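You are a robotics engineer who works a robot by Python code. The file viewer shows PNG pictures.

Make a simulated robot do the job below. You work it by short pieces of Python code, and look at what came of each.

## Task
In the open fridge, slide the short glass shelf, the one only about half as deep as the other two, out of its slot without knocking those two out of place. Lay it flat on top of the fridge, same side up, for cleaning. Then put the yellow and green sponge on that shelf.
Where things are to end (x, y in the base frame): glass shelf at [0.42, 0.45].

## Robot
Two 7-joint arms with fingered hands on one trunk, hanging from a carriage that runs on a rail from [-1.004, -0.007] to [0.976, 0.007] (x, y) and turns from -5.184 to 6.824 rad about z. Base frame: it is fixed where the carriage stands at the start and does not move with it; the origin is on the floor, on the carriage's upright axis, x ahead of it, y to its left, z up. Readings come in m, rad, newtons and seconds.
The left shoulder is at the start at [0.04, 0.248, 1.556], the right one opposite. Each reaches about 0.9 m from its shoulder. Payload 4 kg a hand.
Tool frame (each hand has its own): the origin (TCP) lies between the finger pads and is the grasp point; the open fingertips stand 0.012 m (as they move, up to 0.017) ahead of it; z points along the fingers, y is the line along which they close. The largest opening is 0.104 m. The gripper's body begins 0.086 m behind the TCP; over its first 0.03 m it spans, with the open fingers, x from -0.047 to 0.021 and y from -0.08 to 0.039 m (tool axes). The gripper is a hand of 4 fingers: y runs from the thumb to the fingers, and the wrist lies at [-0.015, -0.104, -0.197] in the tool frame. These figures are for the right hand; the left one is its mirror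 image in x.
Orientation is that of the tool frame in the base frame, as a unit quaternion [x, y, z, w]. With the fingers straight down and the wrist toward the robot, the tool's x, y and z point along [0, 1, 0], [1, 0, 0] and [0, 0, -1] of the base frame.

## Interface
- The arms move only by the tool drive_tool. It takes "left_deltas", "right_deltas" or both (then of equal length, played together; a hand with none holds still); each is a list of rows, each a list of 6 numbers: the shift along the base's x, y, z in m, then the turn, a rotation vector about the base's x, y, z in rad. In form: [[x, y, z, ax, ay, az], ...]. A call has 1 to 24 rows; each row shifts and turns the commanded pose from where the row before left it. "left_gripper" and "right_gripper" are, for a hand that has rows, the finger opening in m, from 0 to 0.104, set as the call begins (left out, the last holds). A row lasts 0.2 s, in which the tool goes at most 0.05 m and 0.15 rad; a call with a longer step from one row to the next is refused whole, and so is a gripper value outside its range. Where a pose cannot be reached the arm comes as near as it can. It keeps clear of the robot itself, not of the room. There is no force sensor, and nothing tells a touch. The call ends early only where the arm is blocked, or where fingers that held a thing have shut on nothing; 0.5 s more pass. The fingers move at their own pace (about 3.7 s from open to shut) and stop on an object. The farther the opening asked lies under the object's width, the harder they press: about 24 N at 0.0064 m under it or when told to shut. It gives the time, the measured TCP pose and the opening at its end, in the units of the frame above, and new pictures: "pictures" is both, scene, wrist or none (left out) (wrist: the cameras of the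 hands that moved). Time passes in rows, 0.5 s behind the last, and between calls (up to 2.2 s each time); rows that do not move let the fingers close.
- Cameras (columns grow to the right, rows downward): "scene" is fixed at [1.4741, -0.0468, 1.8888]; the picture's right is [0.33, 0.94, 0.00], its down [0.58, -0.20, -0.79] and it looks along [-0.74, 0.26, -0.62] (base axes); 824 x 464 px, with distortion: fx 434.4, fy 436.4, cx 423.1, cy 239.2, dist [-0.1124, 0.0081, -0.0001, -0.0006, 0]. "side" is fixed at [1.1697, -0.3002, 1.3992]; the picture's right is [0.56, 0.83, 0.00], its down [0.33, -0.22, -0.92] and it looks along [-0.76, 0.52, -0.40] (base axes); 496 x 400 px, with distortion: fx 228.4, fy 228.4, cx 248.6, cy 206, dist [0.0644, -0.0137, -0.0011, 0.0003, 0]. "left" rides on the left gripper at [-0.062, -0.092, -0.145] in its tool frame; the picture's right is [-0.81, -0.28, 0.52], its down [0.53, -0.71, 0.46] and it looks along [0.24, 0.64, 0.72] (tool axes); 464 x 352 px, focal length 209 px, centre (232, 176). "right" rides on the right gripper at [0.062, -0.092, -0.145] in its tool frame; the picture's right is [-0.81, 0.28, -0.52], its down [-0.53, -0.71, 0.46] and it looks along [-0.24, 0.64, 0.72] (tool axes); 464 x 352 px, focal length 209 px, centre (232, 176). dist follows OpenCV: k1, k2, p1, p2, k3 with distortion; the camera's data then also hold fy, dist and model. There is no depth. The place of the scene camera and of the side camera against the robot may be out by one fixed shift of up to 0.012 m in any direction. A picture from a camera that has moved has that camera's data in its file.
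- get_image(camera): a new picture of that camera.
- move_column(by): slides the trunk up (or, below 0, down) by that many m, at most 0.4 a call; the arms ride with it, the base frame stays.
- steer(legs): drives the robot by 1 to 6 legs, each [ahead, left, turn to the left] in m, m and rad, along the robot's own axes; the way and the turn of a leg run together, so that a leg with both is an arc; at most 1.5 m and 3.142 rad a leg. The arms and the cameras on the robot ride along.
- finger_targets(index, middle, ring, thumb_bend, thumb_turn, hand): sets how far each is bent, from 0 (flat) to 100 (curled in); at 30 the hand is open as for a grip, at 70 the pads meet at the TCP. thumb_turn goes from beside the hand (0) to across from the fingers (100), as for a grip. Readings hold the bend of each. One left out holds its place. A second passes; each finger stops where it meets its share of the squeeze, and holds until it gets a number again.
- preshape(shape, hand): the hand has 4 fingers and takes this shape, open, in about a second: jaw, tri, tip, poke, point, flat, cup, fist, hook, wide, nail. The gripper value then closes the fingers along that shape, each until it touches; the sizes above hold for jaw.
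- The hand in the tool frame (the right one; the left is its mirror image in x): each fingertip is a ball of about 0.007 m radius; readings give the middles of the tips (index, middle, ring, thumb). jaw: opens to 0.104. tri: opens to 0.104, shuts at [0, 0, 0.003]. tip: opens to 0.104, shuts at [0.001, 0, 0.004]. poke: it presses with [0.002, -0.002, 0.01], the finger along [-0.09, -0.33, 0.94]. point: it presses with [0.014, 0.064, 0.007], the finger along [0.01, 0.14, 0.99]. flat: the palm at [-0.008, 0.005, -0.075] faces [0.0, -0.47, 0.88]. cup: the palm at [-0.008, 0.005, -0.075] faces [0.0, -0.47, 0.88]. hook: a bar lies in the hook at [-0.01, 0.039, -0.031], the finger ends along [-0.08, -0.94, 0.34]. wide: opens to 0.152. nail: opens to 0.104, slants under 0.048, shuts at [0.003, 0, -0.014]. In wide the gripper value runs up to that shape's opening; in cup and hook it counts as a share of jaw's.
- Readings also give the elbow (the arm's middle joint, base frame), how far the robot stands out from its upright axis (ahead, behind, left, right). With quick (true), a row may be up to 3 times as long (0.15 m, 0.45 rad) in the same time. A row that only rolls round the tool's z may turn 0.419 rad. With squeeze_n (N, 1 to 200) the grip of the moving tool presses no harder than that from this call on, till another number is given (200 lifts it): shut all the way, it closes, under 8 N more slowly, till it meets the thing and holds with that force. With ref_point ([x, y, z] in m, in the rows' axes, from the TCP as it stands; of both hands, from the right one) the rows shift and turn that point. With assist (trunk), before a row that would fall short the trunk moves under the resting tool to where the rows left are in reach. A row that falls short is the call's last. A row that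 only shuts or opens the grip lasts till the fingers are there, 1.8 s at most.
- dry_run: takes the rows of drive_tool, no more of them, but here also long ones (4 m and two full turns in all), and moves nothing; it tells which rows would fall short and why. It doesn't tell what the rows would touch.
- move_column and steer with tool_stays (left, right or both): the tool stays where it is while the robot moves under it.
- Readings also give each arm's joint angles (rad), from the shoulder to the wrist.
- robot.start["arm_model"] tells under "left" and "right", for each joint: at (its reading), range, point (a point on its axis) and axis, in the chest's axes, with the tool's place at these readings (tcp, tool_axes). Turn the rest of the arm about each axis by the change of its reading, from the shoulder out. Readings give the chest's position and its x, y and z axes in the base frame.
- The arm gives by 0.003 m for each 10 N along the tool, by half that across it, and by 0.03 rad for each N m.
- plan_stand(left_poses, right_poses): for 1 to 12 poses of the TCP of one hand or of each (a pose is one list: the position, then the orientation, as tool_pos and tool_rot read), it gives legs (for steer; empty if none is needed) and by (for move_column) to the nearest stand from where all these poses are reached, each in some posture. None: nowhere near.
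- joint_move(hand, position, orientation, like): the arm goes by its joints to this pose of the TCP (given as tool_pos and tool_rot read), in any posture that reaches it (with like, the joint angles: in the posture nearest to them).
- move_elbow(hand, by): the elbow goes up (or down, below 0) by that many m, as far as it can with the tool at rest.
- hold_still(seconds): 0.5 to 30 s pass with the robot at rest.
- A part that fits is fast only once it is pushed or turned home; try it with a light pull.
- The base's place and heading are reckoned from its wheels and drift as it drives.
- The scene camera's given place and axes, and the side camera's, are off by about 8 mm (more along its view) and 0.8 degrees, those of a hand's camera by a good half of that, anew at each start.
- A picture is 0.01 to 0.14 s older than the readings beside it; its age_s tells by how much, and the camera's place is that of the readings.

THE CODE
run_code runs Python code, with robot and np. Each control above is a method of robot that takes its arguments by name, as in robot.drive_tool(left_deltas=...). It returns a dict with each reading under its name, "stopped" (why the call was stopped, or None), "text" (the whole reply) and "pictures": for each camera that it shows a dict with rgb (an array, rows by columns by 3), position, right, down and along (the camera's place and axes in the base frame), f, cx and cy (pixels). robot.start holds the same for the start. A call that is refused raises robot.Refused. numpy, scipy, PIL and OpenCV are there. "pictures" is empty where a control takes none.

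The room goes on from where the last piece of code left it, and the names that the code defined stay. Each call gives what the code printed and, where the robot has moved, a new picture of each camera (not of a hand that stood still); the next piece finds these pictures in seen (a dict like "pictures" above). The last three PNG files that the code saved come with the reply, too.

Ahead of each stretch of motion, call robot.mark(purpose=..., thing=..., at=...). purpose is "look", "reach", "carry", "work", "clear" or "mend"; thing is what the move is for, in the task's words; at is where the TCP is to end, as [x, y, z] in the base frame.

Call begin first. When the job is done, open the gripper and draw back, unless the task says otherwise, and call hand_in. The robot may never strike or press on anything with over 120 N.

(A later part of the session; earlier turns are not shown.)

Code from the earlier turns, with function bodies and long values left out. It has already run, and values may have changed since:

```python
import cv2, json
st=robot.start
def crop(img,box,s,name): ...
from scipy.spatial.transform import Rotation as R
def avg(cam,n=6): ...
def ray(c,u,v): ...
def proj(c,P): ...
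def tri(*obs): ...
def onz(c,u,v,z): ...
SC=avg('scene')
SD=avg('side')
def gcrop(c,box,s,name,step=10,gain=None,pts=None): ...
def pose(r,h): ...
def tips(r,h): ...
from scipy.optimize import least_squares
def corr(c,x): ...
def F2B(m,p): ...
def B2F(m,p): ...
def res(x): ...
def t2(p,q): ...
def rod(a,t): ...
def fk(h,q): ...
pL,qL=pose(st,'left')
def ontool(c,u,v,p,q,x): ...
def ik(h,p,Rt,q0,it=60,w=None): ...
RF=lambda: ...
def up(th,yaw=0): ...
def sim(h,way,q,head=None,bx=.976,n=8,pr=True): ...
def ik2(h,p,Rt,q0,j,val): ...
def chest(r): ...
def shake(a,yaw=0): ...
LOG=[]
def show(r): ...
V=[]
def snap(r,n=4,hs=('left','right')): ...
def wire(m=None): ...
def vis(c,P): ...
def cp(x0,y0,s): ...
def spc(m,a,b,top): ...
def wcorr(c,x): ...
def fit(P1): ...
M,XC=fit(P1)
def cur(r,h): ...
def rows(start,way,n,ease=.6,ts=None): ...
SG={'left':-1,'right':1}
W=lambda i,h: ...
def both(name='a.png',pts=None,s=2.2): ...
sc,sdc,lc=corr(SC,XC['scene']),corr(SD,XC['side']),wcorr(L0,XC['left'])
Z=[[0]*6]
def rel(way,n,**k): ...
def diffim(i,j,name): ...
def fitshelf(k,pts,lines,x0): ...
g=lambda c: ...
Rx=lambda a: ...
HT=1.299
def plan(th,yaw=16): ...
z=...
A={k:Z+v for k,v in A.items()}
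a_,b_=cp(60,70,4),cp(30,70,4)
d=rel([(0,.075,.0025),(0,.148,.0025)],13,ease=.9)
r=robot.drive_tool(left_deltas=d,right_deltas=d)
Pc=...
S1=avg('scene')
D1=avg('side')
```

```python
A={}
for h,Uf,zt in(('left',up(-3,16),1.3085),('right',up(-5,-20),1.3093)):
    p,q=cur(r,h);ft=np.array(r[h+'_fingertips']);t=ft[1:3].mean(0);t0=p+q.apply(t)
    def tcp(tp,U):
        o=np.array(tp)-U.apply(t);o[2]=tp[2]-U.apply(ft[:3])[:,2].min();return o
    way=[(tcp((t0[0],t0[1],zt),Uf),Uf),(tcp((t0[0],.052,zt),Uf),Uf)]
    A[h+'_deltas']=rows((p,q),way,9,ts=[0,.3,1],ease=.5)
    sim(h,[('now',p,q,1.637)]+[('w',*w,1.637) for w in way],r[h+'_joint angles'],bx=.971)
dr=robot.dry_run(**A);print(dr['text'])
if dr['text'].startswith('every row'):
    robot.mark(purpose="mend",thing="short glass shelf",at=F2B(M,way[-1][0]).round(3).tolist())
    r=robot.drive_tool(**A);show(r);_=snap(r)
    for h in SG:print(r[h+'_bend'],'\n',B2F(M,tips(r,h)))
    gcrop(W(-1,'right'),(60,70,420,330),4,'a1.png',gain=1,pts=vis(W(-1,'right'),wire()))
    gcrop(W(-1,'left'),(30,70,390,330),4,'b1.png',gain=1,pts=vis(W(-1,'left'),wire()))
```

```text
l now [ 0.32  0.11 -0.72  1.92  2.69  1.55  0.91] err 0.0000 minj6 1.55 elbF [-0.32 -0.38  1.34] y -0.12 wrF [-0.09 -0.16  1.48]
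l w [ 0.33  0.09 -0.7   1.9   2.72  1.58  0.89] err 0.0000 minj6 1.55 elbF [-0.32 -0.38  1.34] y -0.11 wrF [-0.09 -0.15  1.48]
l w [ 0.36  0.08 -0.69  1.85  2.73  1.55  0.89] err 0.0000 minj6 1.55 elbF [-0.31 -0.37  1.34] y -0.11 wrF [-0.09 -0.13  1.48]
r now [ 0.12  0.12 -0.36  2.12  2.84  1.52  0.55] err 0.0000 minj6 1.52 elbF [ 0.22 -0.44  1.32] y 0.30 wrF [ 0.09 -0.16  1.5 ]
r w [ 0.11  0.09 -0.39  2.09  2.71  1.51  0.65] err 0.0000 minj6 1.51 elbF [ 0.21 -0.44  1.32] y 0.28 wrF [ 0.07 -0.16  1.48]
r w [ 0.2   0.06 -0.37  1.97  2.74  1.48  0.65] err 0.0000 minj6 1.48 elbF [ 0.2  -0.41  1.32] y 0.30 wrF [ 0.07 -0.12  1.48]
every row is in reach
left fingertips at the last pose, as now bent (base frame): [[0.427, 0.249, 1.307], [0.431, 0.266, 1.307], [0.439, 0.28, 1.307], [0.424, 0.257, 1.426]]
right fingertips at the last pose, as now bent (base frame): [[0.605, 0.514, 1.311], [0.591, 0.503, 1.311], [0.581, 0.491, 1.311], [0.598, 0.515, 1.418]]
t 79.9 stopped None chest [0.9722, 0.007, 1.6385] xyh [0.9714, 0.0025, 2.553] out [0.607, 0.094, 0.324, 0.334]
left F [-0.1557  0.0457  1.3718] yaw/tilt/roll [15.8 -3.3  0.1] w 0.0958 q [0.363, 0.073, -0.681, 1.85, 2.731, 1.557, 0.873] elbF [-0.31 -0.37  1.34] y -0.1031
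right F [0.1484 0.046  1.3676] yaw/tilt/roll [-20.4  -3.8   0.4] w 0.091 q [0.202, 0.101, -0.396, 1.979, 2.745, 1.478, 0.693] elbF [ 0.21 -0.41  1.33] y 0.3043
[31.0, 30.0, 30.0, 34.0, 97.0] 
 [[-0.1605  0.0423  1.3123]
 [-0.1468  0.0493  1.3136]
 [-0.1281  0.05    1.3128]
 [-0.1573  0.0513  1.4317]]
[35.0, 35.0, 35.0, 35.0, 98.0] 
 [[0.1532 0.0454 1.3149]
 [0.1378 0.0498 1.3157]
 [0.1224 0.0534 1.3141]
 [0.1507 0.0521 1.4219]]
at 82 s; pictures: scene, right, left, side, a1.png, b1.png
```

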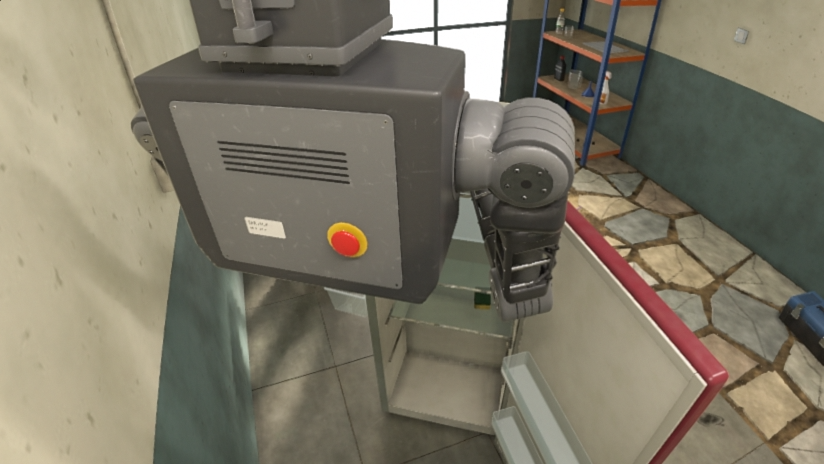

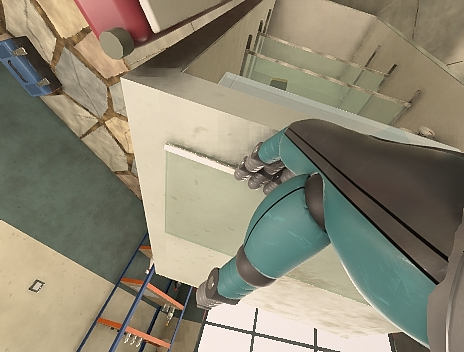

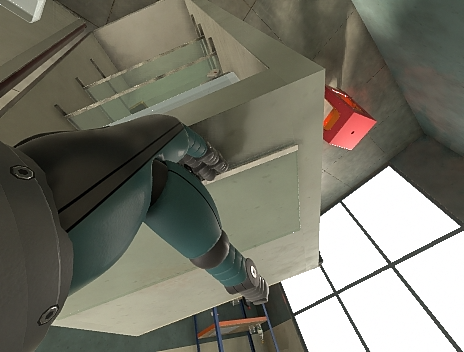

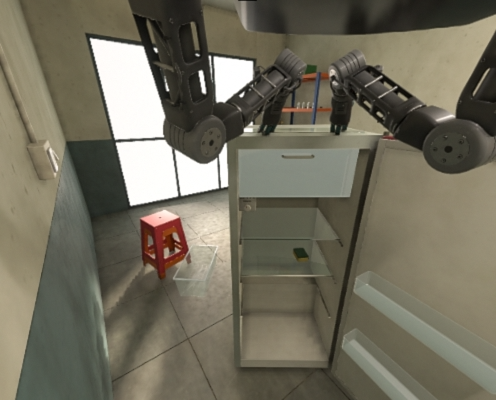

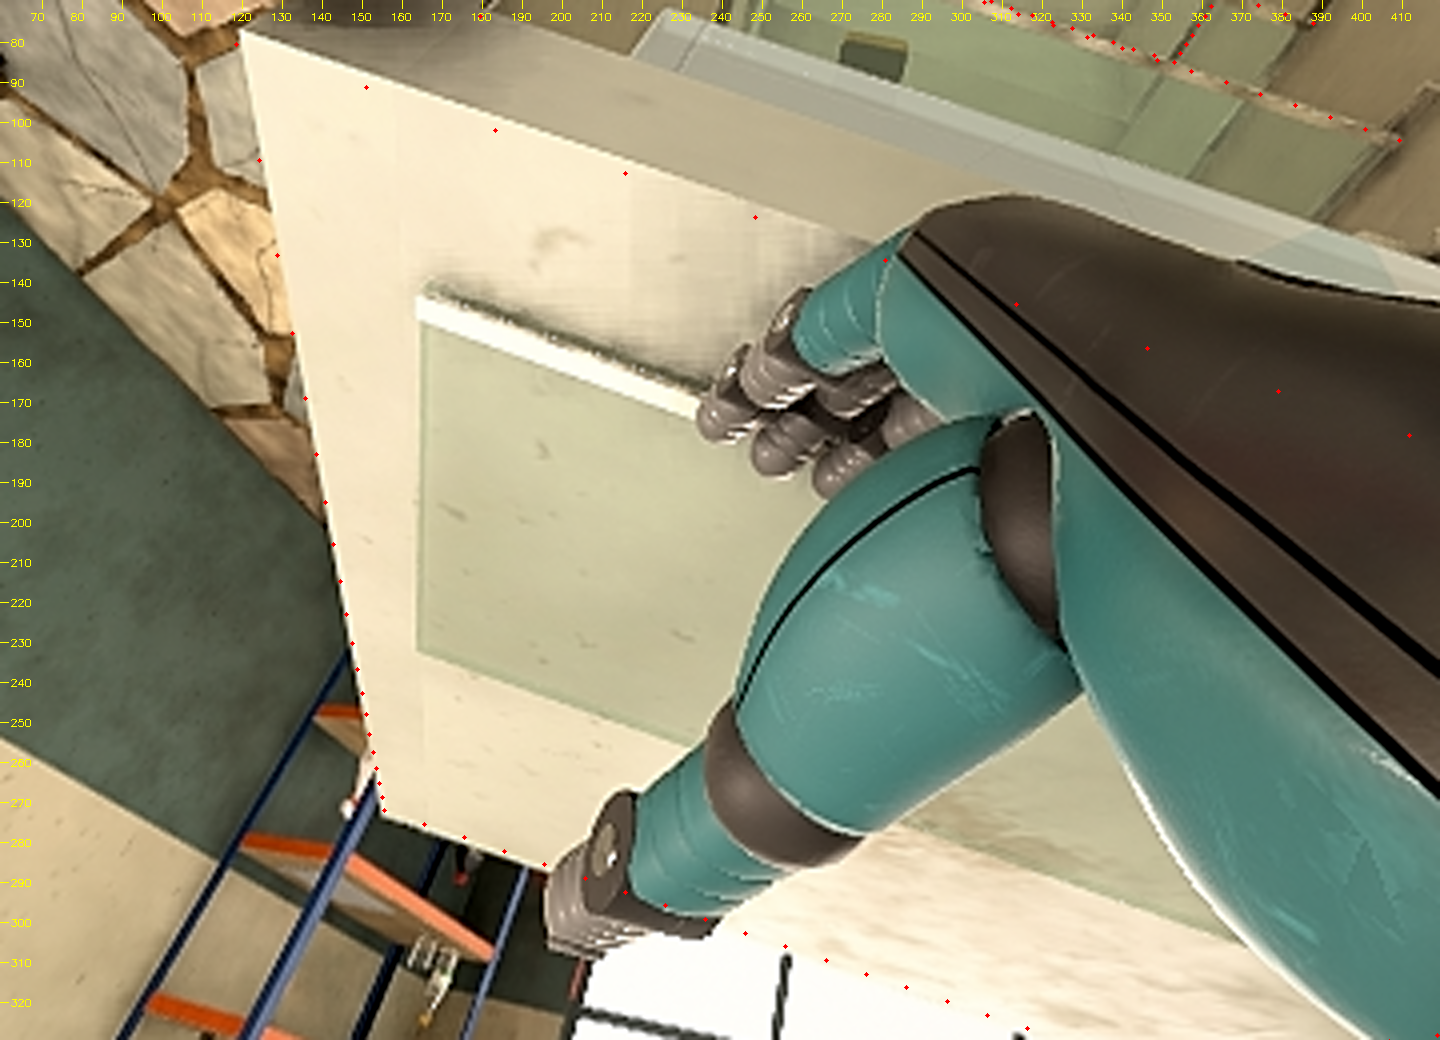

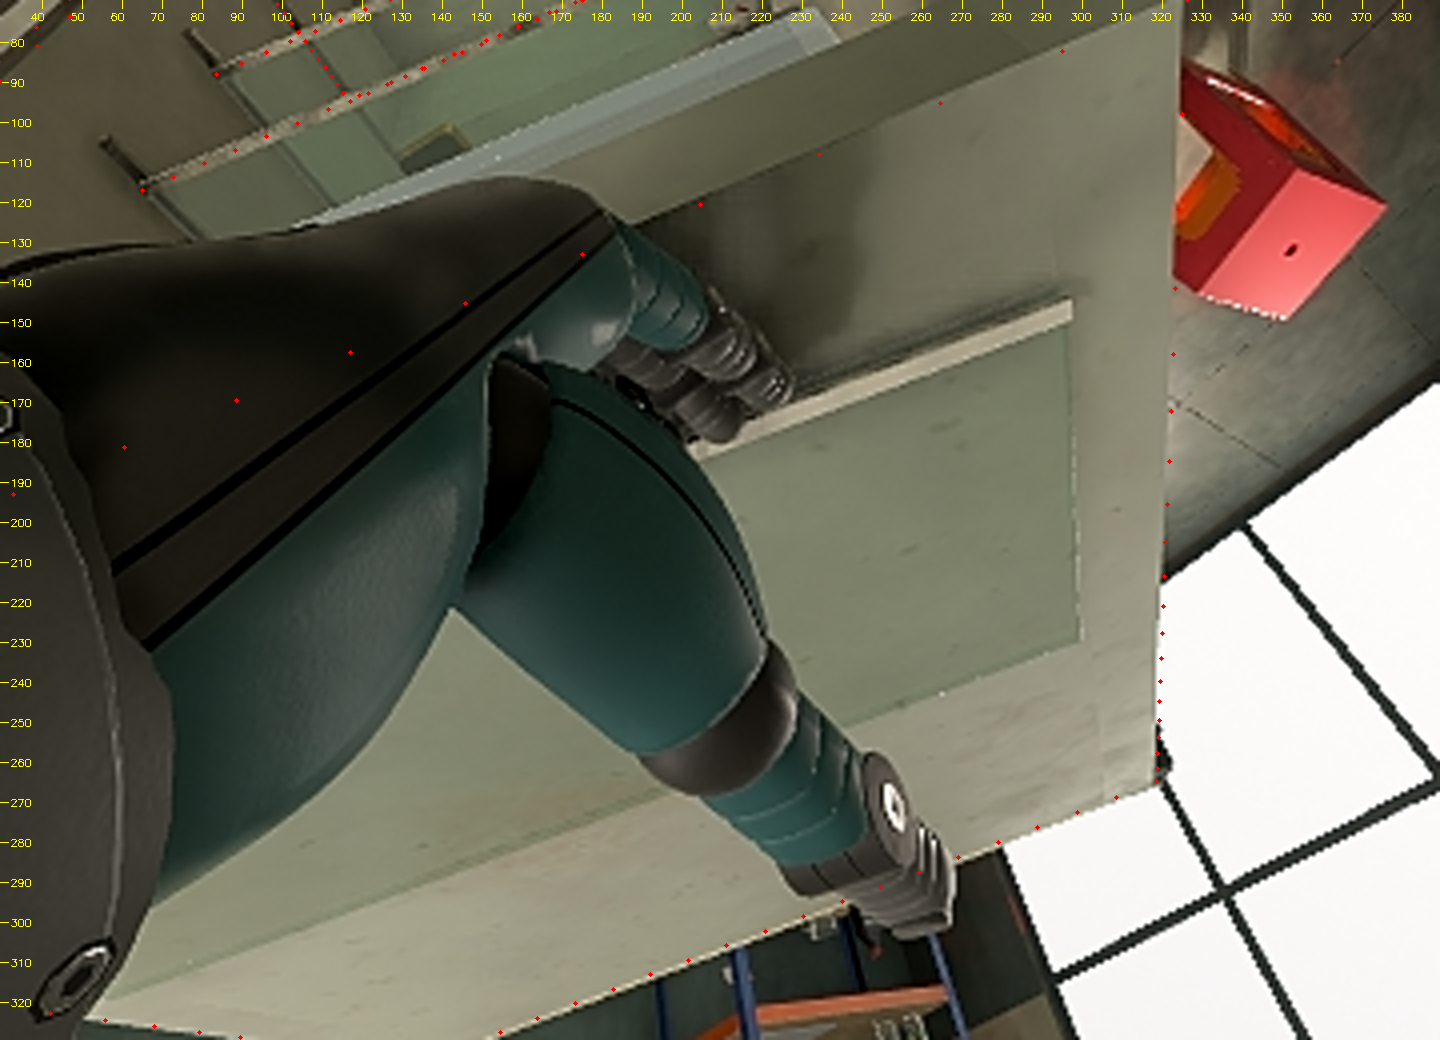

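```python
Pc=[B2F(M,onz(W(13,h),*f(*uv),zz)) for h,f,uv,zz in(('right',a_,(417,297),1.306),('right',a_,(417,650),1.304),('left',b_,(1072,299),1.306),('left',b_,(1083,641),1.304))]
print(np.array(Pc),np.mean(Pc,0),F2B(M,np.mean(Pc,0)))
P,e=tri((W(10,'right'),*cp(40,100,4)(263,233)),(W(11,'right'),*a_(322,434)),(W(12,'right'),*a_(277,130)),(W(13,'right'),*a_(240,28)));print('top FR',B2F(M,P),e)
P,e=tri((W(8,'left'),*cp(50,110,4.5)(1312,1041)),(W(10,'left'),*cp(50,100,4)(1208,225)),(W(11,'left'),*b_(1162,420)),(W(12,'left'),*b_(1173,50)));print('top FL',B2F(M,P),e)
# right hand camera body extents from the start pictures
pR,qR=pose(st,'right')
for nm,a,b in[('body c',(332.5,195),(205.5,173)),('cable top',(330,188.5),(203,168.5))]:
    P,e=tri((sc,*a),(sdc,*b));print(nm,qR.inv().apply(P-pR),e)
for nm,a,b in[('L body c',(381,169.5),(262,124.5)),('L cable',(380.5,161),(262,118))]:
    P,e=tri((sc,*a),(sdc,*b));print(nm,qL.inv().apply(P-pL),e)
gcrop(D1,(330,40,496,190),7,'c1.png',gain=1)
gcrop(SC,(365,125,445,215),11,'b1.png',gain=1)
```

```text
[[ 0.2376  0.0487  1.306 ]
 [ 0.2452  0.2589  1.304 ]
 [-0.2454  0.0669  1.306 ]
 [-0.238   0.2793  1.304 ]] [-0.0001  0.1635  1.305 ] [0.4173 0.4512 1.305 ]
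top FR [ 0.2787 -0.0036  1.2998] [0.0006, 0.0011, 0.0006, 0.0008]
top FL [-0.279  -0.0029  1.2991] [0.0007, 0.0009, 0.0003, 0.0005]
body c [ 0.0648 -0.0989 -0.1619] [0.0008, 0.0008]
cable top [ 0.0615 -0.1133 -0.1783] [0.001, 0.001]
L body c [-0.0648 -0.1036 -0.1605] [0.0009, 0.0009]
L cable [-0.0625 -0.1091 -0.1803] [0.0002, 0.0002]
at 82 s; pictures: c1.png, b1.png
```

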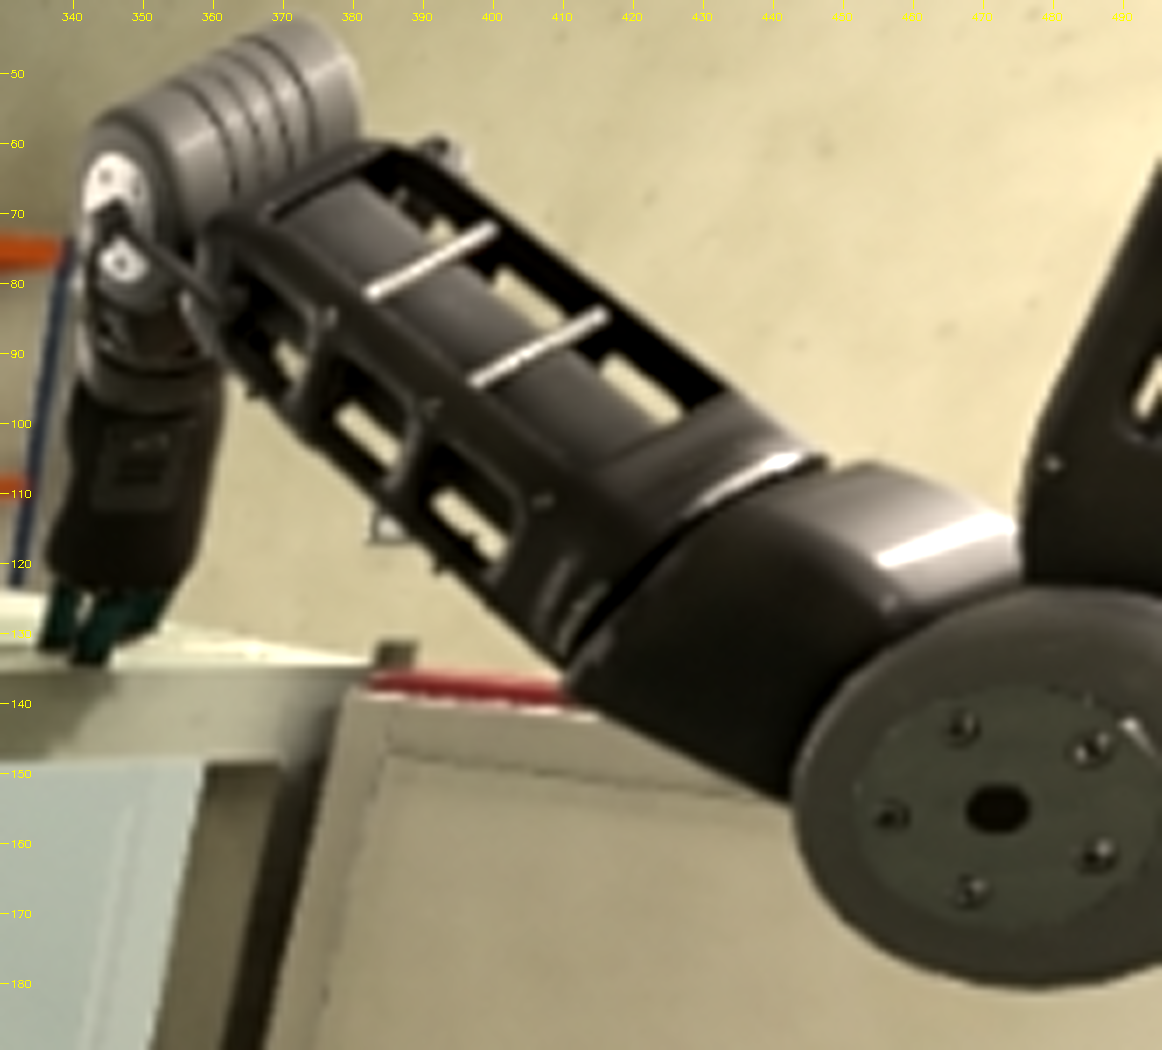

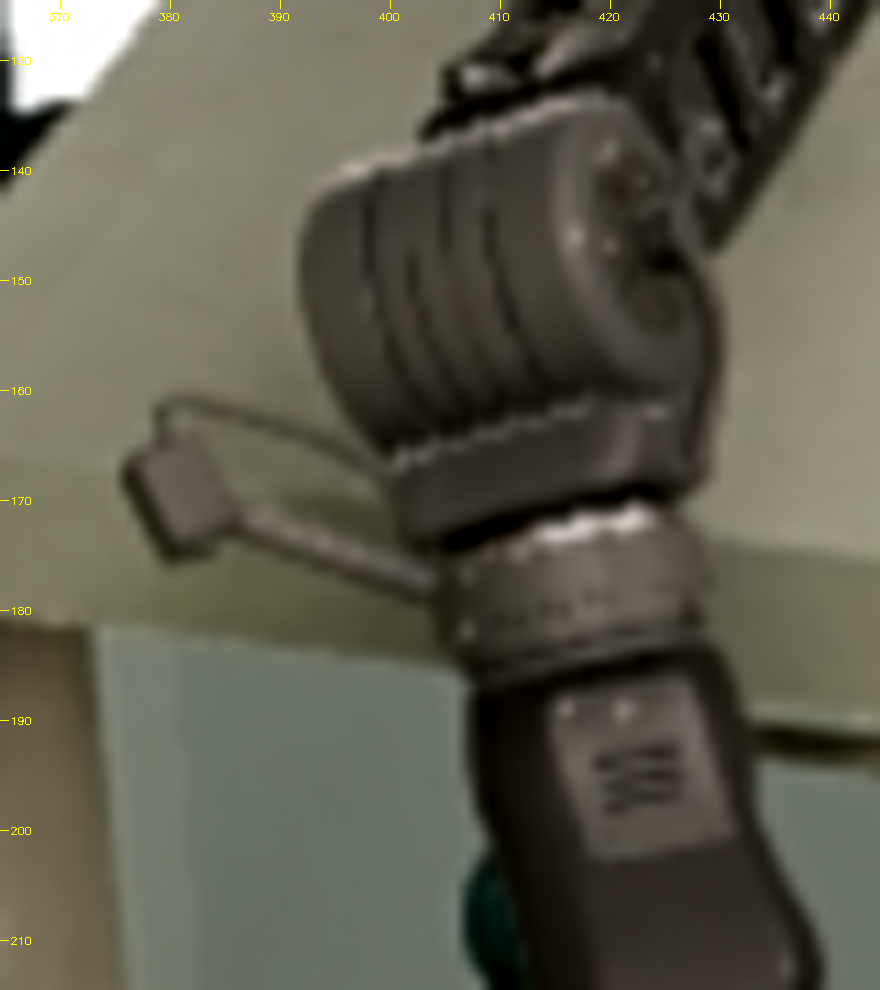

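```python
def swivel(h,q):
    _,_,pts,_=fk(h,np.array(q));s,e,w=pts[1],pts[3],pts[5];n=(w-s)/np.linalg.norm(w-s)
    out=np.array([0,-SG[h],0.]);out-=n*(out@n);out/=np.linalg.norm(out);ev=e-s-n*((e-s)@n)
    return np.degrees(np.arcsin(ev@out/np.linalg.norm(ev))),(w-s).round(2)
for L in LOG[1:]: print([ (round(swivel(h,L[h+'_joint angles'])[0]),swivel(h,L[h+'_joint angles'])[1]) for h in SG])
def iks(h,p,Rt,q0,sw):
    f=lambda q:np.r_[fk(h,q)[0]-p,R.from_matrix(Rt@fk(h,q)[1].T).as_rotvec()*.3,(swivel(h,q)[0]-sw)*.002]
    s=least_squares(f,q0);return s.x,np.linalg.norm(s.fun)
US=shake(38,7)
for bx,hd,cz in[(.972,146.2,.89),(.87,126,.95),(.85,120,.95)]:
  for sw in(25,40):
    q=np.array([0,.3,-.6,1.9,2.35,1.4,-.6]);Q=R.from_euler('z',hd,degrees=True);C=np.array([bx,.007,cz])
    for v in(-.07,.05,.15,.21,.257):
        q,e=iks('right',Q.inv().apply(F2B(M,[.107,v,.61])-C),(Q.inv()*RF()*US).as_matrix(),q,sw);el=Q.apply(fk('right',q)[2][3])+C
        print(bx,hd,sw,v,q.round(2),round(e,4),el.round(3))
print(F2B(M,[[.216,-.155,0],[.461,-.529,0]]))
```

```text
[(33, array([ 0.15, -0.16, -0.43])), (33, array([ 0.15,  0.16, -0.43]))]
[(33, array([ 0.15, -0.16, -0.43])), (33, array([ 0.15,  0.16, -0.43]))]
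[(33, array([ 0.15, -0.16, -0.43])), (33, array([ 0.16,  0.16, -0.43]))]
[(33, array([ 0.16, -0.16, -0.43])), (33, array([ 0.16,  0.16, -0.43]))]
[(33, array([ 0.16, -0.16, -0.43])), (33, array([ 0.16,  0.16, -0.43]))]
[(48, array([ 0.37, -0.22, -0.48])), (32, array([ 0.37,  0.11, -0.48]))]
[(63, array([ 0.37, -0.22, -0.51])), (38, array([ 0.37,  0.11, -0.51]))]
[(70, array([ 0.25, -0.22, -0.51])), (39, array([ 0.25,  0.11, -0.51]))]
[(77, array([ 0.1 , -0.15, -0.51])), (44, array([ 0.1 ,  0.19, -0.51]))]
[(77, array([ 0.1 , -0.14, -0.51])), (44, array([ 0.1 ,  0.19, -0.51]))]
[(77, array([ 0.1 , -0.14, -0.51])), (44, array([ 0.1 ,  0.19, -0.51]))]
[(58, array([ 0.27, -0.23, -0.27])), (29, array([ 0.27,  0.11, -0.27]))]
[(59, array([ 0.28, -0.23, -0.29])), (29, array([ 0.28,  0.11, -0.29]))]
[(41, array([ 0.21, -0.22, -0.17])), (25, array([ 0.21,  0.1 , -0.17]))]
[(31, array([ 0.35, -0.22, -0.16])), (18, array([ 0.34,  0.1 , -0.14]))]
[(28, array([ 0.37, -0.22, -0.15])), (17, array([ 0.38,  0.12, -0.15]))]
0.972 146.2 25 -0.07 [-0.03  0.17 -0.63  2.24  2.26  1.66 -1.01] 0.0 [1.086 0.274 0.567]
0.972 146.2 25 0.05 [ 0.28  0.13 -0.56  1.89  2.43  1.58 -0.98] 0.0 [0.997 0.319 0.585]
0.972 146.2 25 0.15 [ 0.53  0.07 -0.53  1.51  2.51  1.45 -0.94] 0.0 [0.926 0.345 0.622]
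0.972 146.2 25 0.21 [ 0.69  0.02 -0.52  1.23  2.54  1.34 -0.89] 0.0 [0.882 0.355 0.657]
0.972 146.2 25 0.257 [ 0.85 -0.04 -0.5   0.93  2.54  1.23 -0.83] 0.0 [0.845 0.358 0.697]
0.972 146.2 40 -0.07 [ 0.13  0.36 -0.77  2.24  2.41  1.82 -0.85] 0.0 [1.078 0.347 0.584]
0.972 146.2 40 0.05 [ 0.41  0.3  -0.73  1.89  2.61  1.7  -0.82] 0.0 [0.998 0.382 0.61 ]
0.972 146.2 40 0.15 [ 0.64  0.22 -0.73  1.51  2.7   1.54 -0.79] 0.0 [0.931 0.394 0.645]
0.972 146.2 40 0.21 [ 0.78  0.14 -0.73  1.23  2.73  1.41 -0.76] 0.0 [0.888 0.394 0.677]
0.972 146.2 40 0.257 [ 0.92  0.06 -0.74  0.93  2.75  1.28 -0.73] 0.0 [0.85  0.386 0.711]
0.87 126 25 -0.07 [-0.26  0.12 -0.68  2.19  2.23  1.26 -1.07] 0.0 [1.099 0.149 0.63 ]
0.87 126 25 0.05 [ 0.11  0.01 -0.67  1.84  2.36  1.28 -1.05] 0.0 [1.001 0.224 0.63 ]
0.87 126 25 0.15 [ 0.38 -0.1  -0.65  1.46  2.42  1.21 -0.98] 0.0 [0.923 0.271 0.661]
0.87 126 25 0.21 [ 0.56 -0.18 -0.63  1.17  2.44  1.13 -0.92] 0.0 [0.874 0.293 0.696]
0.87 126 25 0.257 [ 0.74 -0.27 -0.59  0.85  2.42  1.03 -0.83] 0.0 [0.831 0.307 0.739]
0.87 126 40 -0.07 [-0.09  0.3  -0.82  2.19  2.33  1.43 -0.92] 0.0 [1.111 0.222 0.633]
0.87 126 40 0.05 [ 0.25  0.17 -0.84  1.84  2.49  1.41 -0.89] 0.0 [1.014 0.286 0.642]
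0.87 126 40 0.15 [ 0.51  0.03 -0.84  1.46  2.58  1.31 -0.84] 0.0 [0.935 0.32  0.676]
0.87 126 40 0.21 [ 0.66 -0.07 -0.83  1.17  2.61  1.21 -0.79] 0.0 [0.884 0.332 0.709]
0.87 126 40 0.257 [ 0.81 -0.18 -0.81  0.85  2.61  1.09 -0.74] 0.0 [0.839 0.334 0.748]
0.85 120 25 -0.07 [-0.27  0.11 -0.7   2.18  2.25  1.19 -1.13] 0.0 [1.089 0.119 0.63 ]
0.85 120 25 0.05 [ 0.1  -0.02 -0.71  1.83  2.37  1.23 -1.1 ] 0.0 [0.994 0.199 0.63 ]
0.85 120 25 0.15 [ 0.37 -0.15 -0.69  1.44  2.42  1.16 -1.02] 0.0 [0.917 0.251 0.663]
0.85 120 25 0.21 [ 0.55 -0.25 -0.66  1.13  2.43  1.08 -0.95] 0.0 [0.868 0.276 0.699]
0.85 120 25 0.257 [ 0.74 -0.35 -0.61  0.8   2.4   0.98 -0.85] 0.0 [0.825 0.292 0.745]
0.85 120 40 -0.07 [-0.09  0.28 -0.84  2.18  2.35  1.36 -0.98] 0.0 [1.108 0.191 0.631]
0.85 120 40 0.05 [ 0.25  0.13 -0.87  1.83  2.5   1.36 -0.94] 0.0 [1.011 0.261 0.64 ]
0.85 120 40 0.15 [ 0.5  -0.02 -0.87  1.44  2.57  1.26 -0.88] 0.0 [0.932 0.299 0.675]
0.85 120 40 0.21 [ 0.66 -0.14 -0.86  1.13  2.6   1.16 -0.83] 0.0 [0.88  0.313 0.71 ]
0.85 120 40 0.257 [ 0.81 -0.27 -0.83  0.8   2.59  1.04 -0.76] 0.0 [0.833 0.316 0.753]
[[0.8022 0.4521 0.    ]
 [1.2493 0.4459 0.    ]]
at 82 s; pictures: none, as the robot has not moved
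```

```python
US=shake(39,4)
pl,ql=cur(r,'left');pr,qr=cur(r,'right')
A={'left_deltas':rows((pl,ql),[(pl+[-.005,-.02,.022],ql),((-.22,-.07,1.385),up(0,16)),((-.27,-.09,1.35),up(5,16))],20,ts=[0,.15,.5,1],ease=.4),
   'right_deltas':rows((pr,qr),[(pr+[0,-.02,.024],qr),((.11,-.065,1.385),US)],20,ts=[0,.15,1],ease=.4)}
print(np.linalg.norm(np.array(A['right_deltas'])[:,3:],axis=1).max())
dr=robot.dry_run(**A);print(dr['text'])
if dr['text'].startswith('every row') and np.linalg.norm(np.array(A['right_deltas'])[:,3:],axis=1).max()<.15:
    robot.mark(purpose="clear",thing="short glass shelf",at=F2B(M,[.11,-.065,1.385]).round(3).tolist())
    r=robot.drive_tool(**A);show(r);_=snap(r)
```

```text
0.1673800253913232
every row is in reach
left fingertips at the last pose, as now bent (base frame): [[0.468, 0.081, 1.286], [0.471, 0.098, 1.286], [0.48, 0.113, 1.285], [0.481, 0.084, 1.404]]
right fingertips at the last pose, as now bent (base frame): [[0.692, 0.465, 1.384], [0.701, 0.46, 1.37], [0.713, 0.454, 1.361], [0.643, 0.37, 1.38]]
at 85 s; pictures: scene, side
```

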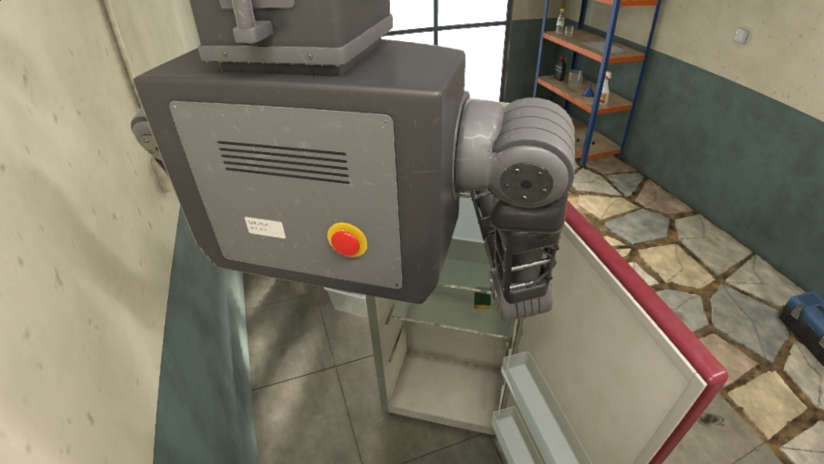

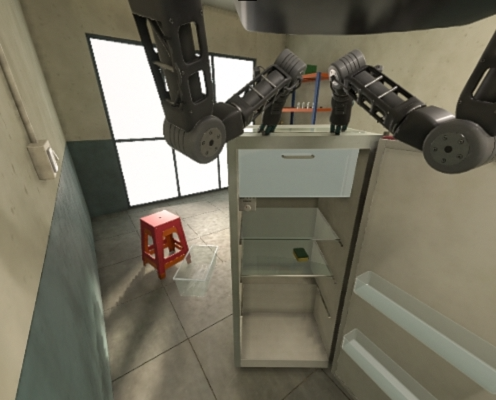

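```python
A={'left_deltas':rows((pl,ql),[(pl+[-.005,-.012,.022],ql),((-.22,-.07,1.385),up(0,16)),((-.27,-.09,1.35),up(5,16))],21,ts=[0,.12,.5,1],ease=.2),
   'right_deltas':rows((pr,qr),[(pr+[0,-.012,.026],qr),((.11,-.065,1.385),US)],21,ts=[0,.12,1],ease=.2)}
print(np.linalg.norm(np.array(A['right_deltas'])[:,3:],axis=1).max())
robot.mark(purpose="clear",thing="short glass shelf",at=F2B(M,[.11,-.065,1.385]).round(3).tolist())
r=robot.drive_tool(**A);show(r)
if not r['stopped']:
    robot.mark(purpose="reach",thing="yellow and green sponge",at=F2B(M,[.106,.258,.606]).round(3).tolist())
    r=robot.preshape(shape='tri',hand='right');print(r['right_bend'],r['right_fingertips'],r['right_gripper_width'])
_=snap(r)
gcrop(avg('side'),(240,40,420,160),7,'c1.png',gain=1)
```

```text
0.1554485963268887
Traceback (most recent call last):
  File "code40", line 6, in <module>
    r=robot.drive_tool(**A);show(r)
Refused: row 17 steps farther than a row can; nothing moved
at 86 s; pictures: scene, side
```

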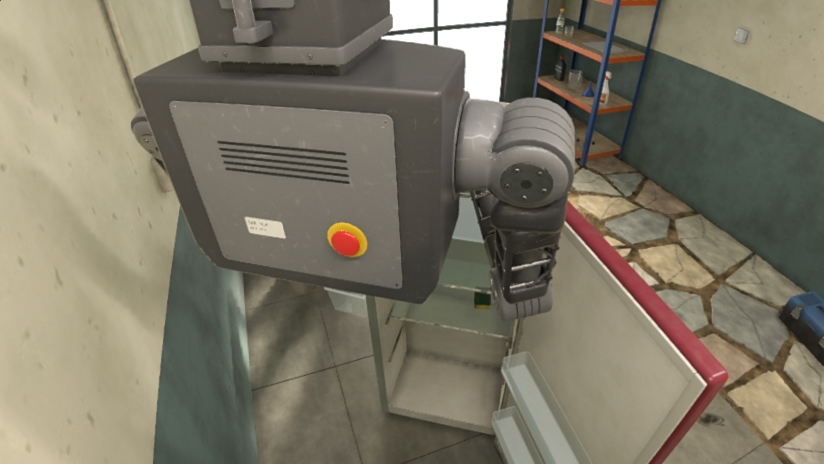

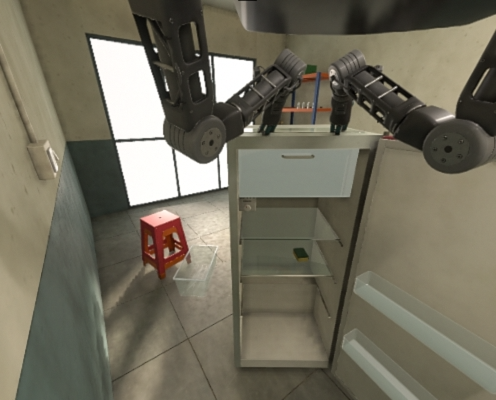

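```python
mid=R.from_rotvec((US*qr.inv()).as_rotvec()*.5)*qr
A={'left_deltas':rows((pl,ql),[(pl+[-.005,-.012,.022],ql),((-.22,-.07,1.385),up(0,16)),((-.27,-.09,1.35),up(5,16))],20,ts=[0,.12,.5,1],ease=.3),
   'right_deltas':rows((pr,qr),[(pr+[0,-.012,.026],qr),((.128,-.03,1.392),mid),((.11,-.065,1.385),US)],20,ts=[0,.12,.62,1],ease=.3)}
print(np.linalg.norm(np.array(A['right_deltas'])[:,3:],axis=1))
robot.mark(purpose="clear",thing="short glass shelf",at=F2B(M,[.11,-.065,1.385]).round(3).tolist())
r=robot.drive_tool(**A);show(r)
if not r['stopped']:
    robot.mark(purpose="reach",thing="yellow and green sponge",at=F2B(M,[.106,.258,.606]).round(3).tolist())
    r=robot.preshape(shape='tri',hand='right');print(r['right_bend'],r['right_fingertips'],r['right_gripper_width'])
_=snap(r)
gcrop(avg('side'),(240,40,420,160),7,'c1.png',gain=1)
```

```text
[0.     0.     0.     0.0155 0.0456 0.0751 0.1017 0.1234 0.1381 0.1446 0.1422 0.1309 0.1228 0.1249 0.125  0.1229 0.1189 0.1133 0.1063 0.0983]
t 91.3 stopped None chest [0.9725, 0.0069, 1.6384] xyh [0.9714, 0.0025, 2.553] out [0.498, 0.094, 0.455, 0.379]
left F [-0.2695 -0.0913  1.3444] yaw/tilt/roll [16.2  5.2  0.1] w 0.0949 q [-0.161, 0.463, -0.602, 2.335, 2.566, 1.368, 1.009] elbF [-0.43 -0.53  1.34] y -0.2932
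right F [ 0.1122 -0.0675  1.3812] yaw/tilt/roll [  4.9 -39.1 -89.5] w 0.0913 q [0.098, 0.229, -0.675, 2.255, 2.334, 1.831, -0.995] elbF [ 0.25 -0.44  1.32] y 0.3154
[31.0, 30.0, 92.0, 34.0, 98.0] [[0.0085, 0.0589, 0.0026], [-0.009, 0.0585, 0.0042], [-0.0252, -0.0078, -0.0495], [0.0, -0.0586, 0.0017]] 0.096
at 97 s; pictures: scene, right, left, side, c1.png
```

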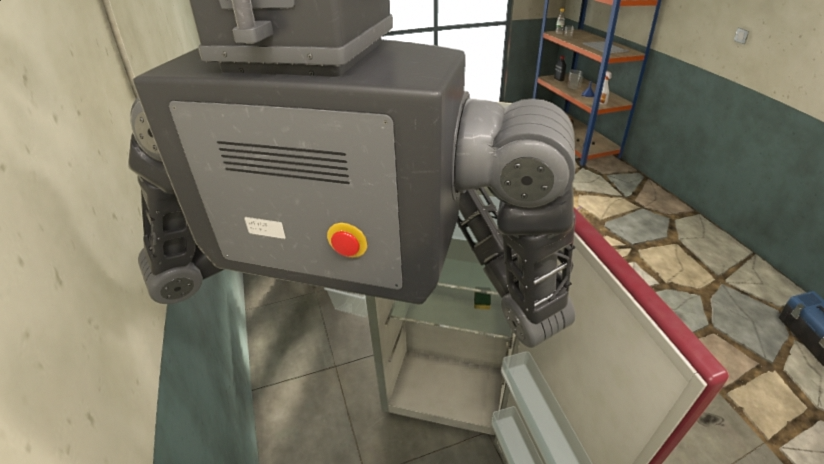

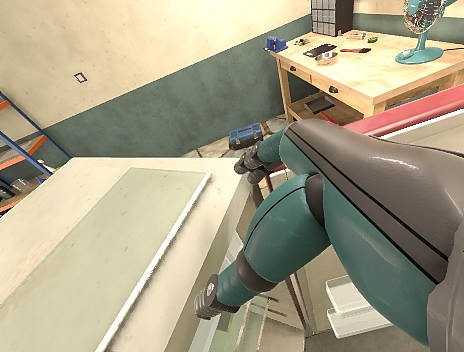

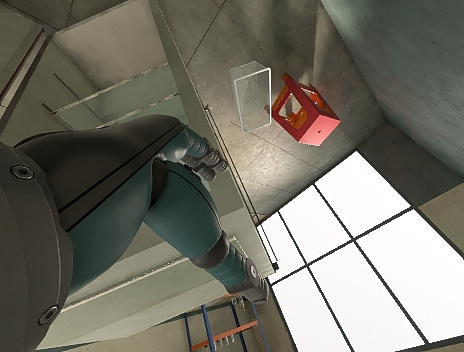

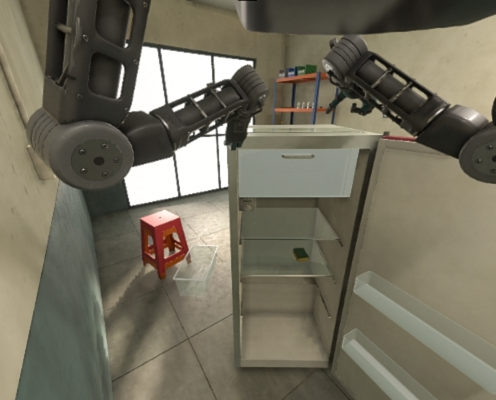

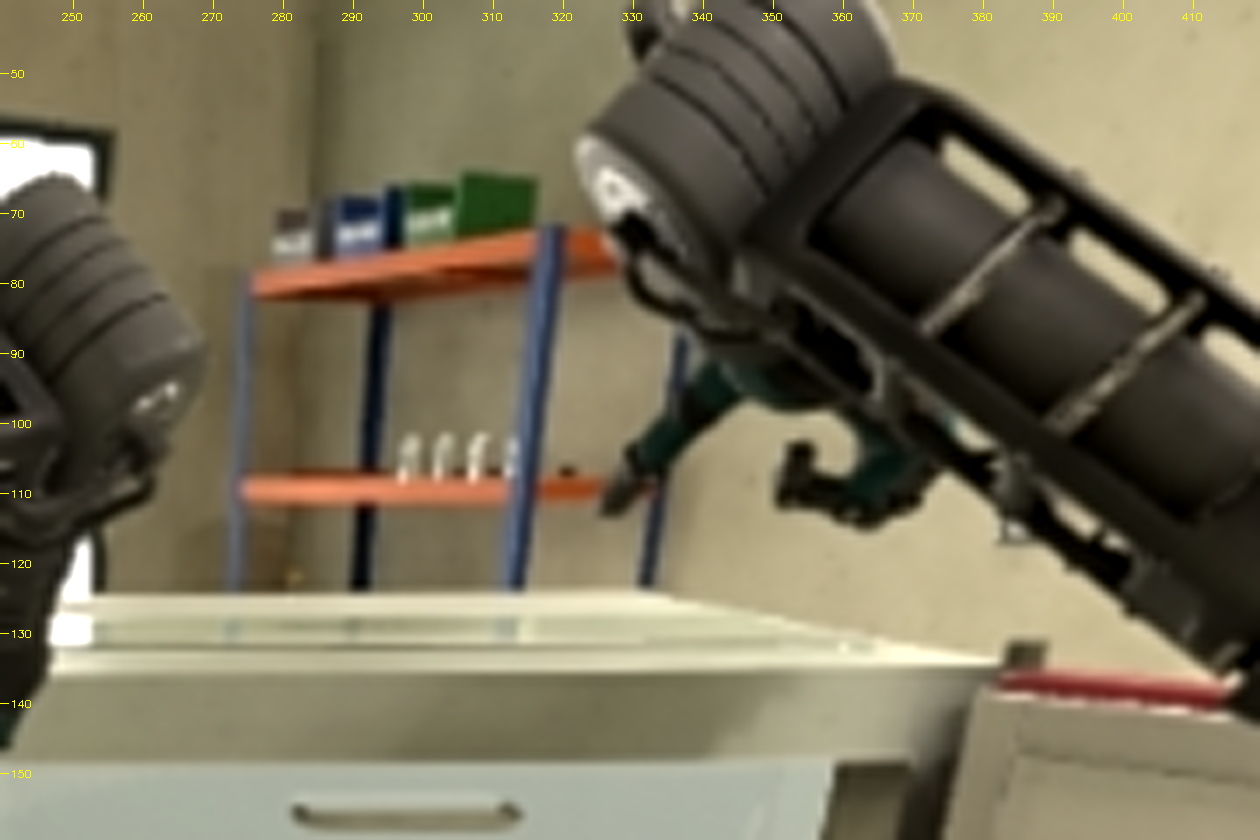

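```python
p,q=pose(r,'right');p=p+[M['dx'],0,0]
print(proj(sdc,p+q.apply(r['right_fingertips'])))
for uv,x in(((363.5,111),-.031),((353.5,109),-.027)):
    t=ontool(sdc,*uv,p,q,x);print(t,US.apply(t))
r=robot.move_column(by=-.4);show(r);_=snap(r,hs=('right',))
if not r['stopped']:
    r=robot.move_column(by=-.35);show(r);_=snap(r)
SPN=lambda:F2B(M,[spc(M,a,b,t) for a in(-1,1) for b in(-1,1) for t in(0,1)])
gcrop(W(-1,'right'),(0,60,340,352),4,'a1.png',gain=1,pts=vis(W(-1,'right'),np.vstack([wire(),SPN()])))
```

```text
[[363.851  108.6028]
 [364.3526 113.6365]
 [353.5697 106.3335]
 [328.3518 111.1059]]
[-0.031   0.0288 -0.0362] [ 0.032  -0.0455 -0.0013]
[-0.027  -0.0035 -0.0405] [-0.0001 -0.0486  0.0045]
t 104.3 stopped None chest [0.9732, 0.0074, 1.2389] xyh [0.9714, 0.0025, 2.553] out [0.5, 0.094, 0.455, 0.377]
left F [-0.2704 -0.0899  0.9451] yaw/tilt/roll [16.2  5.3  0.1] w 0.0949 q [-0.161, 0.464, -0.602, 2.337, 2.564, 1.372, 1.009] elbF [-0.44 -0.53  0.94] y -0.2974
right F [ 0.1121 -0.0668  0.9818] yaw/tilt/roll [  4.9 -39.1 -89.5] w 0.0956 q [0.094, 0.222, -0.67, 2.255, 2.328, 1.827, -1.002] elbF [ 0.24 -0.45  0.92] y 0.3088
t 110.3 stopped None chest [0.9733, 0.0073, 0.8872] xyh [0.9714, 0.0025, 2.553] out [0.5, 0.094, 0.455, 0.377]
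left F [-0.2706 -0.0911  0.595 ] yaw/tilt/roll [16.2  5.3  0.1] w 0.0949 q [-0.159, 0.464, -0.604, 2.339, 2.566, 1.374, 1.009] elbF [-0.44 -0.53  0.59] y -0.2984
right F [ 0.1119 -0.0666  0.632 ] yaw/tilt/roll [  4.9 -39.1 -89.5] w 0.0956 q [0.096, 0.222, -0.67, 2.257, 2.328, 1.827, -1.002] elbF [ 0.24 -0.45  0.57] y 0.3092
at 113 s; pictures: scene, right, left, side, a1.png
```

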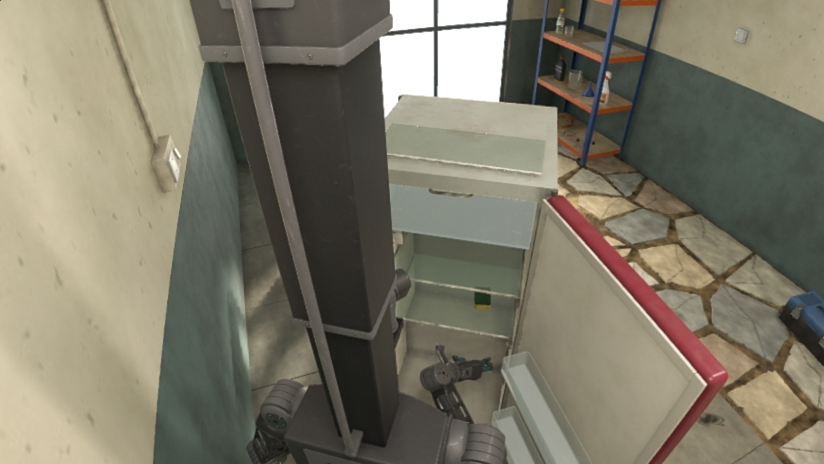

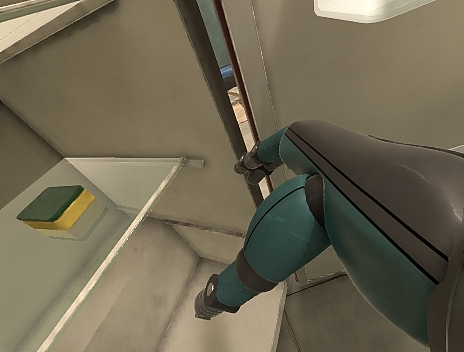

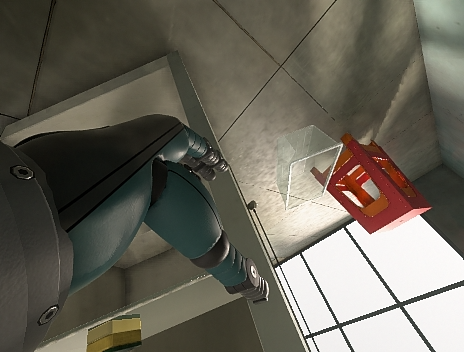

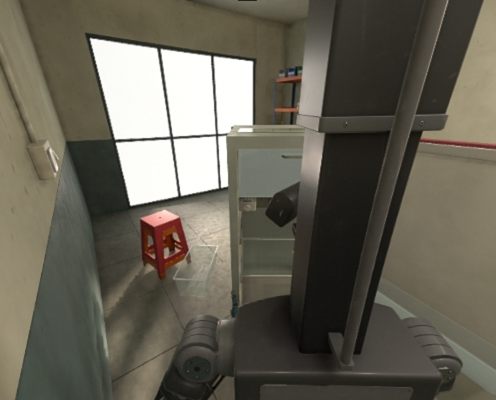

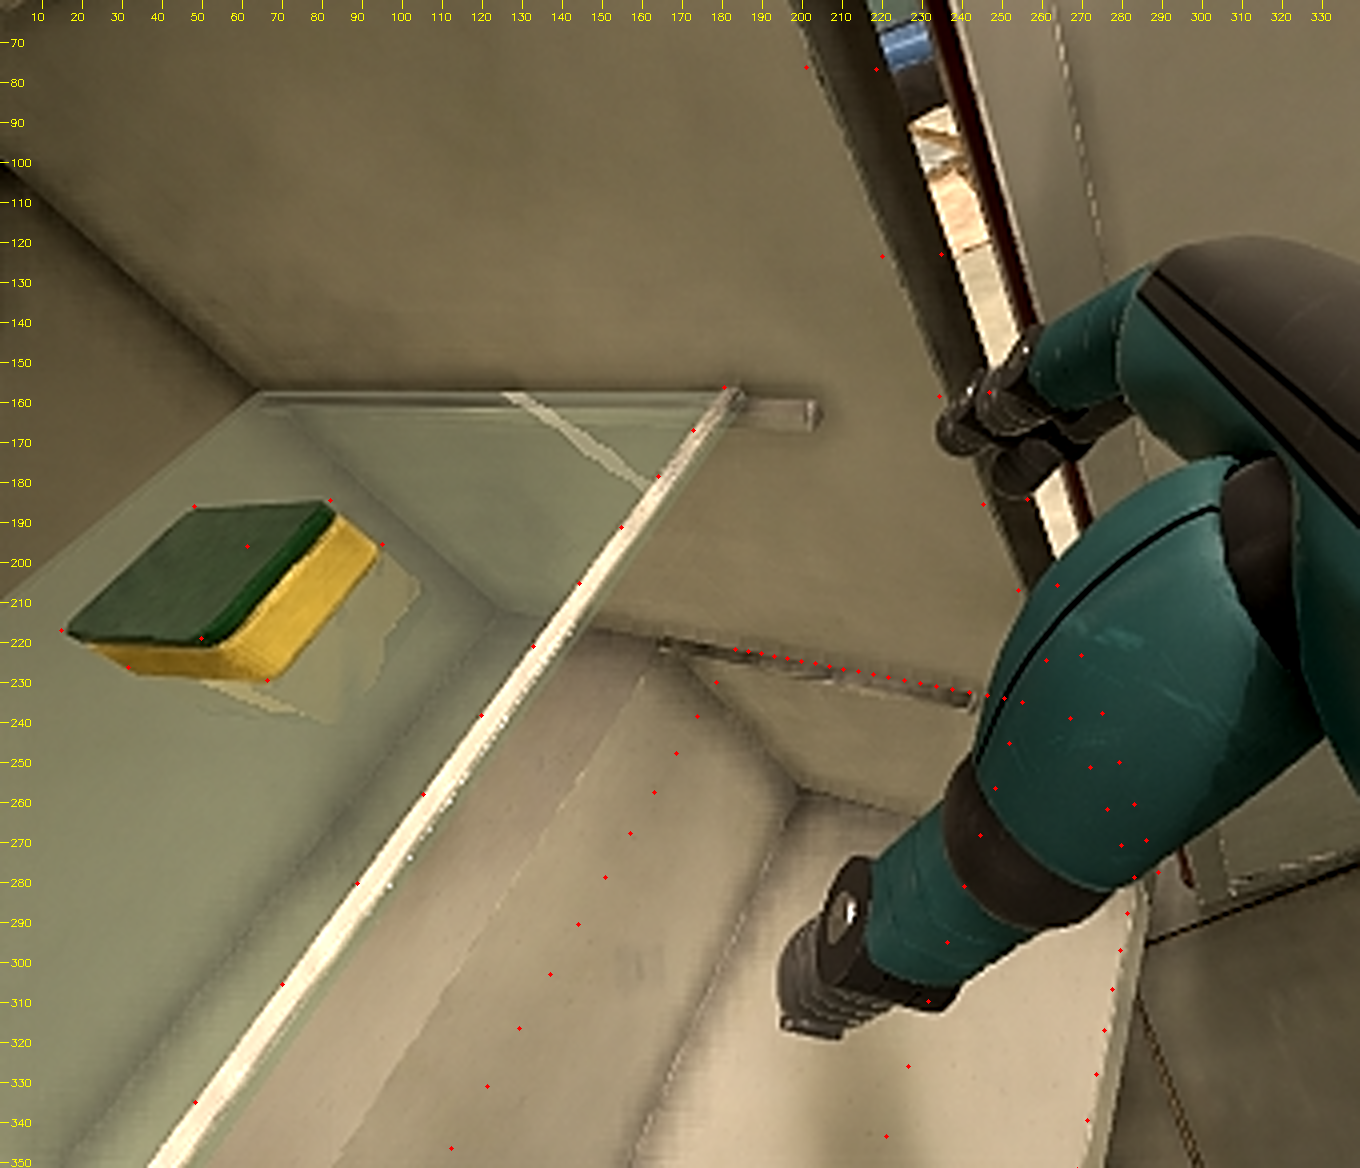

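```python
US=shake(38,5)
full=rows(cur(r,'right'),[((.114,.06,.614),US),((.112,.18,.611),US),((.108,.246,.6055),US)],14)
print(robot.dry_run(right_deltas=full)['text'])
r=robot.drive_tool(right_deltas=rows(cur(r,'right'),[((.114,.06,.614),US),((.112,.175,.611),US)],10),right_gripper=.096);show(r);_=snap(r)
print(B2F(M,tips(r,'right')),swivel('right',r['right_joint angles']))
gcrop(W(-1,'right'),(0,60,340,352),4,'a1.png',gain=1,pts=vis(W(-1,'right'),np.vstack([wire(),SPN()])))
gcrop(avg('scene'),(400,250,600,464),5,'b1.png',gain=1)
```

```text
every row is in reach
right fingertips at the last pose, as now bent (base frame): [[0.431, 0.642, 0.61], [0.44, 0.637, 0.595], [0.457, 0.552, 0.619], [0.38, 0.536, 0.604]]
t 117.6 stopped None chest [0.972, 0.0084, 0.8887] xyh [0.9714, 0.0025, 2.553] out [0.743, 0.094, 0.455, 0.316]
left F [-0.2699 -0.0911  0.5938] yaw/tilt/roll [16.2  5.3  0.1] w 0.0949 q [-0.161, 0.464, -0.604, 2.335, 2.564, 1.37, 1.012] elbF [-0.43 -0.53  0.59] y -0.2952
right F [0.1143 0.1763 0.6109] yaw/tilt/roll [  5.1 -38.2 -90. ] w 0.094 q [0.599, 0.037, -0.508, 1.386, 2.505, 1.429, -0.911] elbF [ 0.19 -0.3   0.64] y 0.3485
[[0.1684 0.1903 0.6155]
 [0.1695 0.1786 0.6012]
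 [0.1128 0.1171 0.6253]
 [0.0583 0.1728 0.6097]] (np.float64(23.99193505454349), array([ 0.51,  0.16, -0.17]))
at 123 s; pictures: scene, right, side, a1.png, b1.png
```

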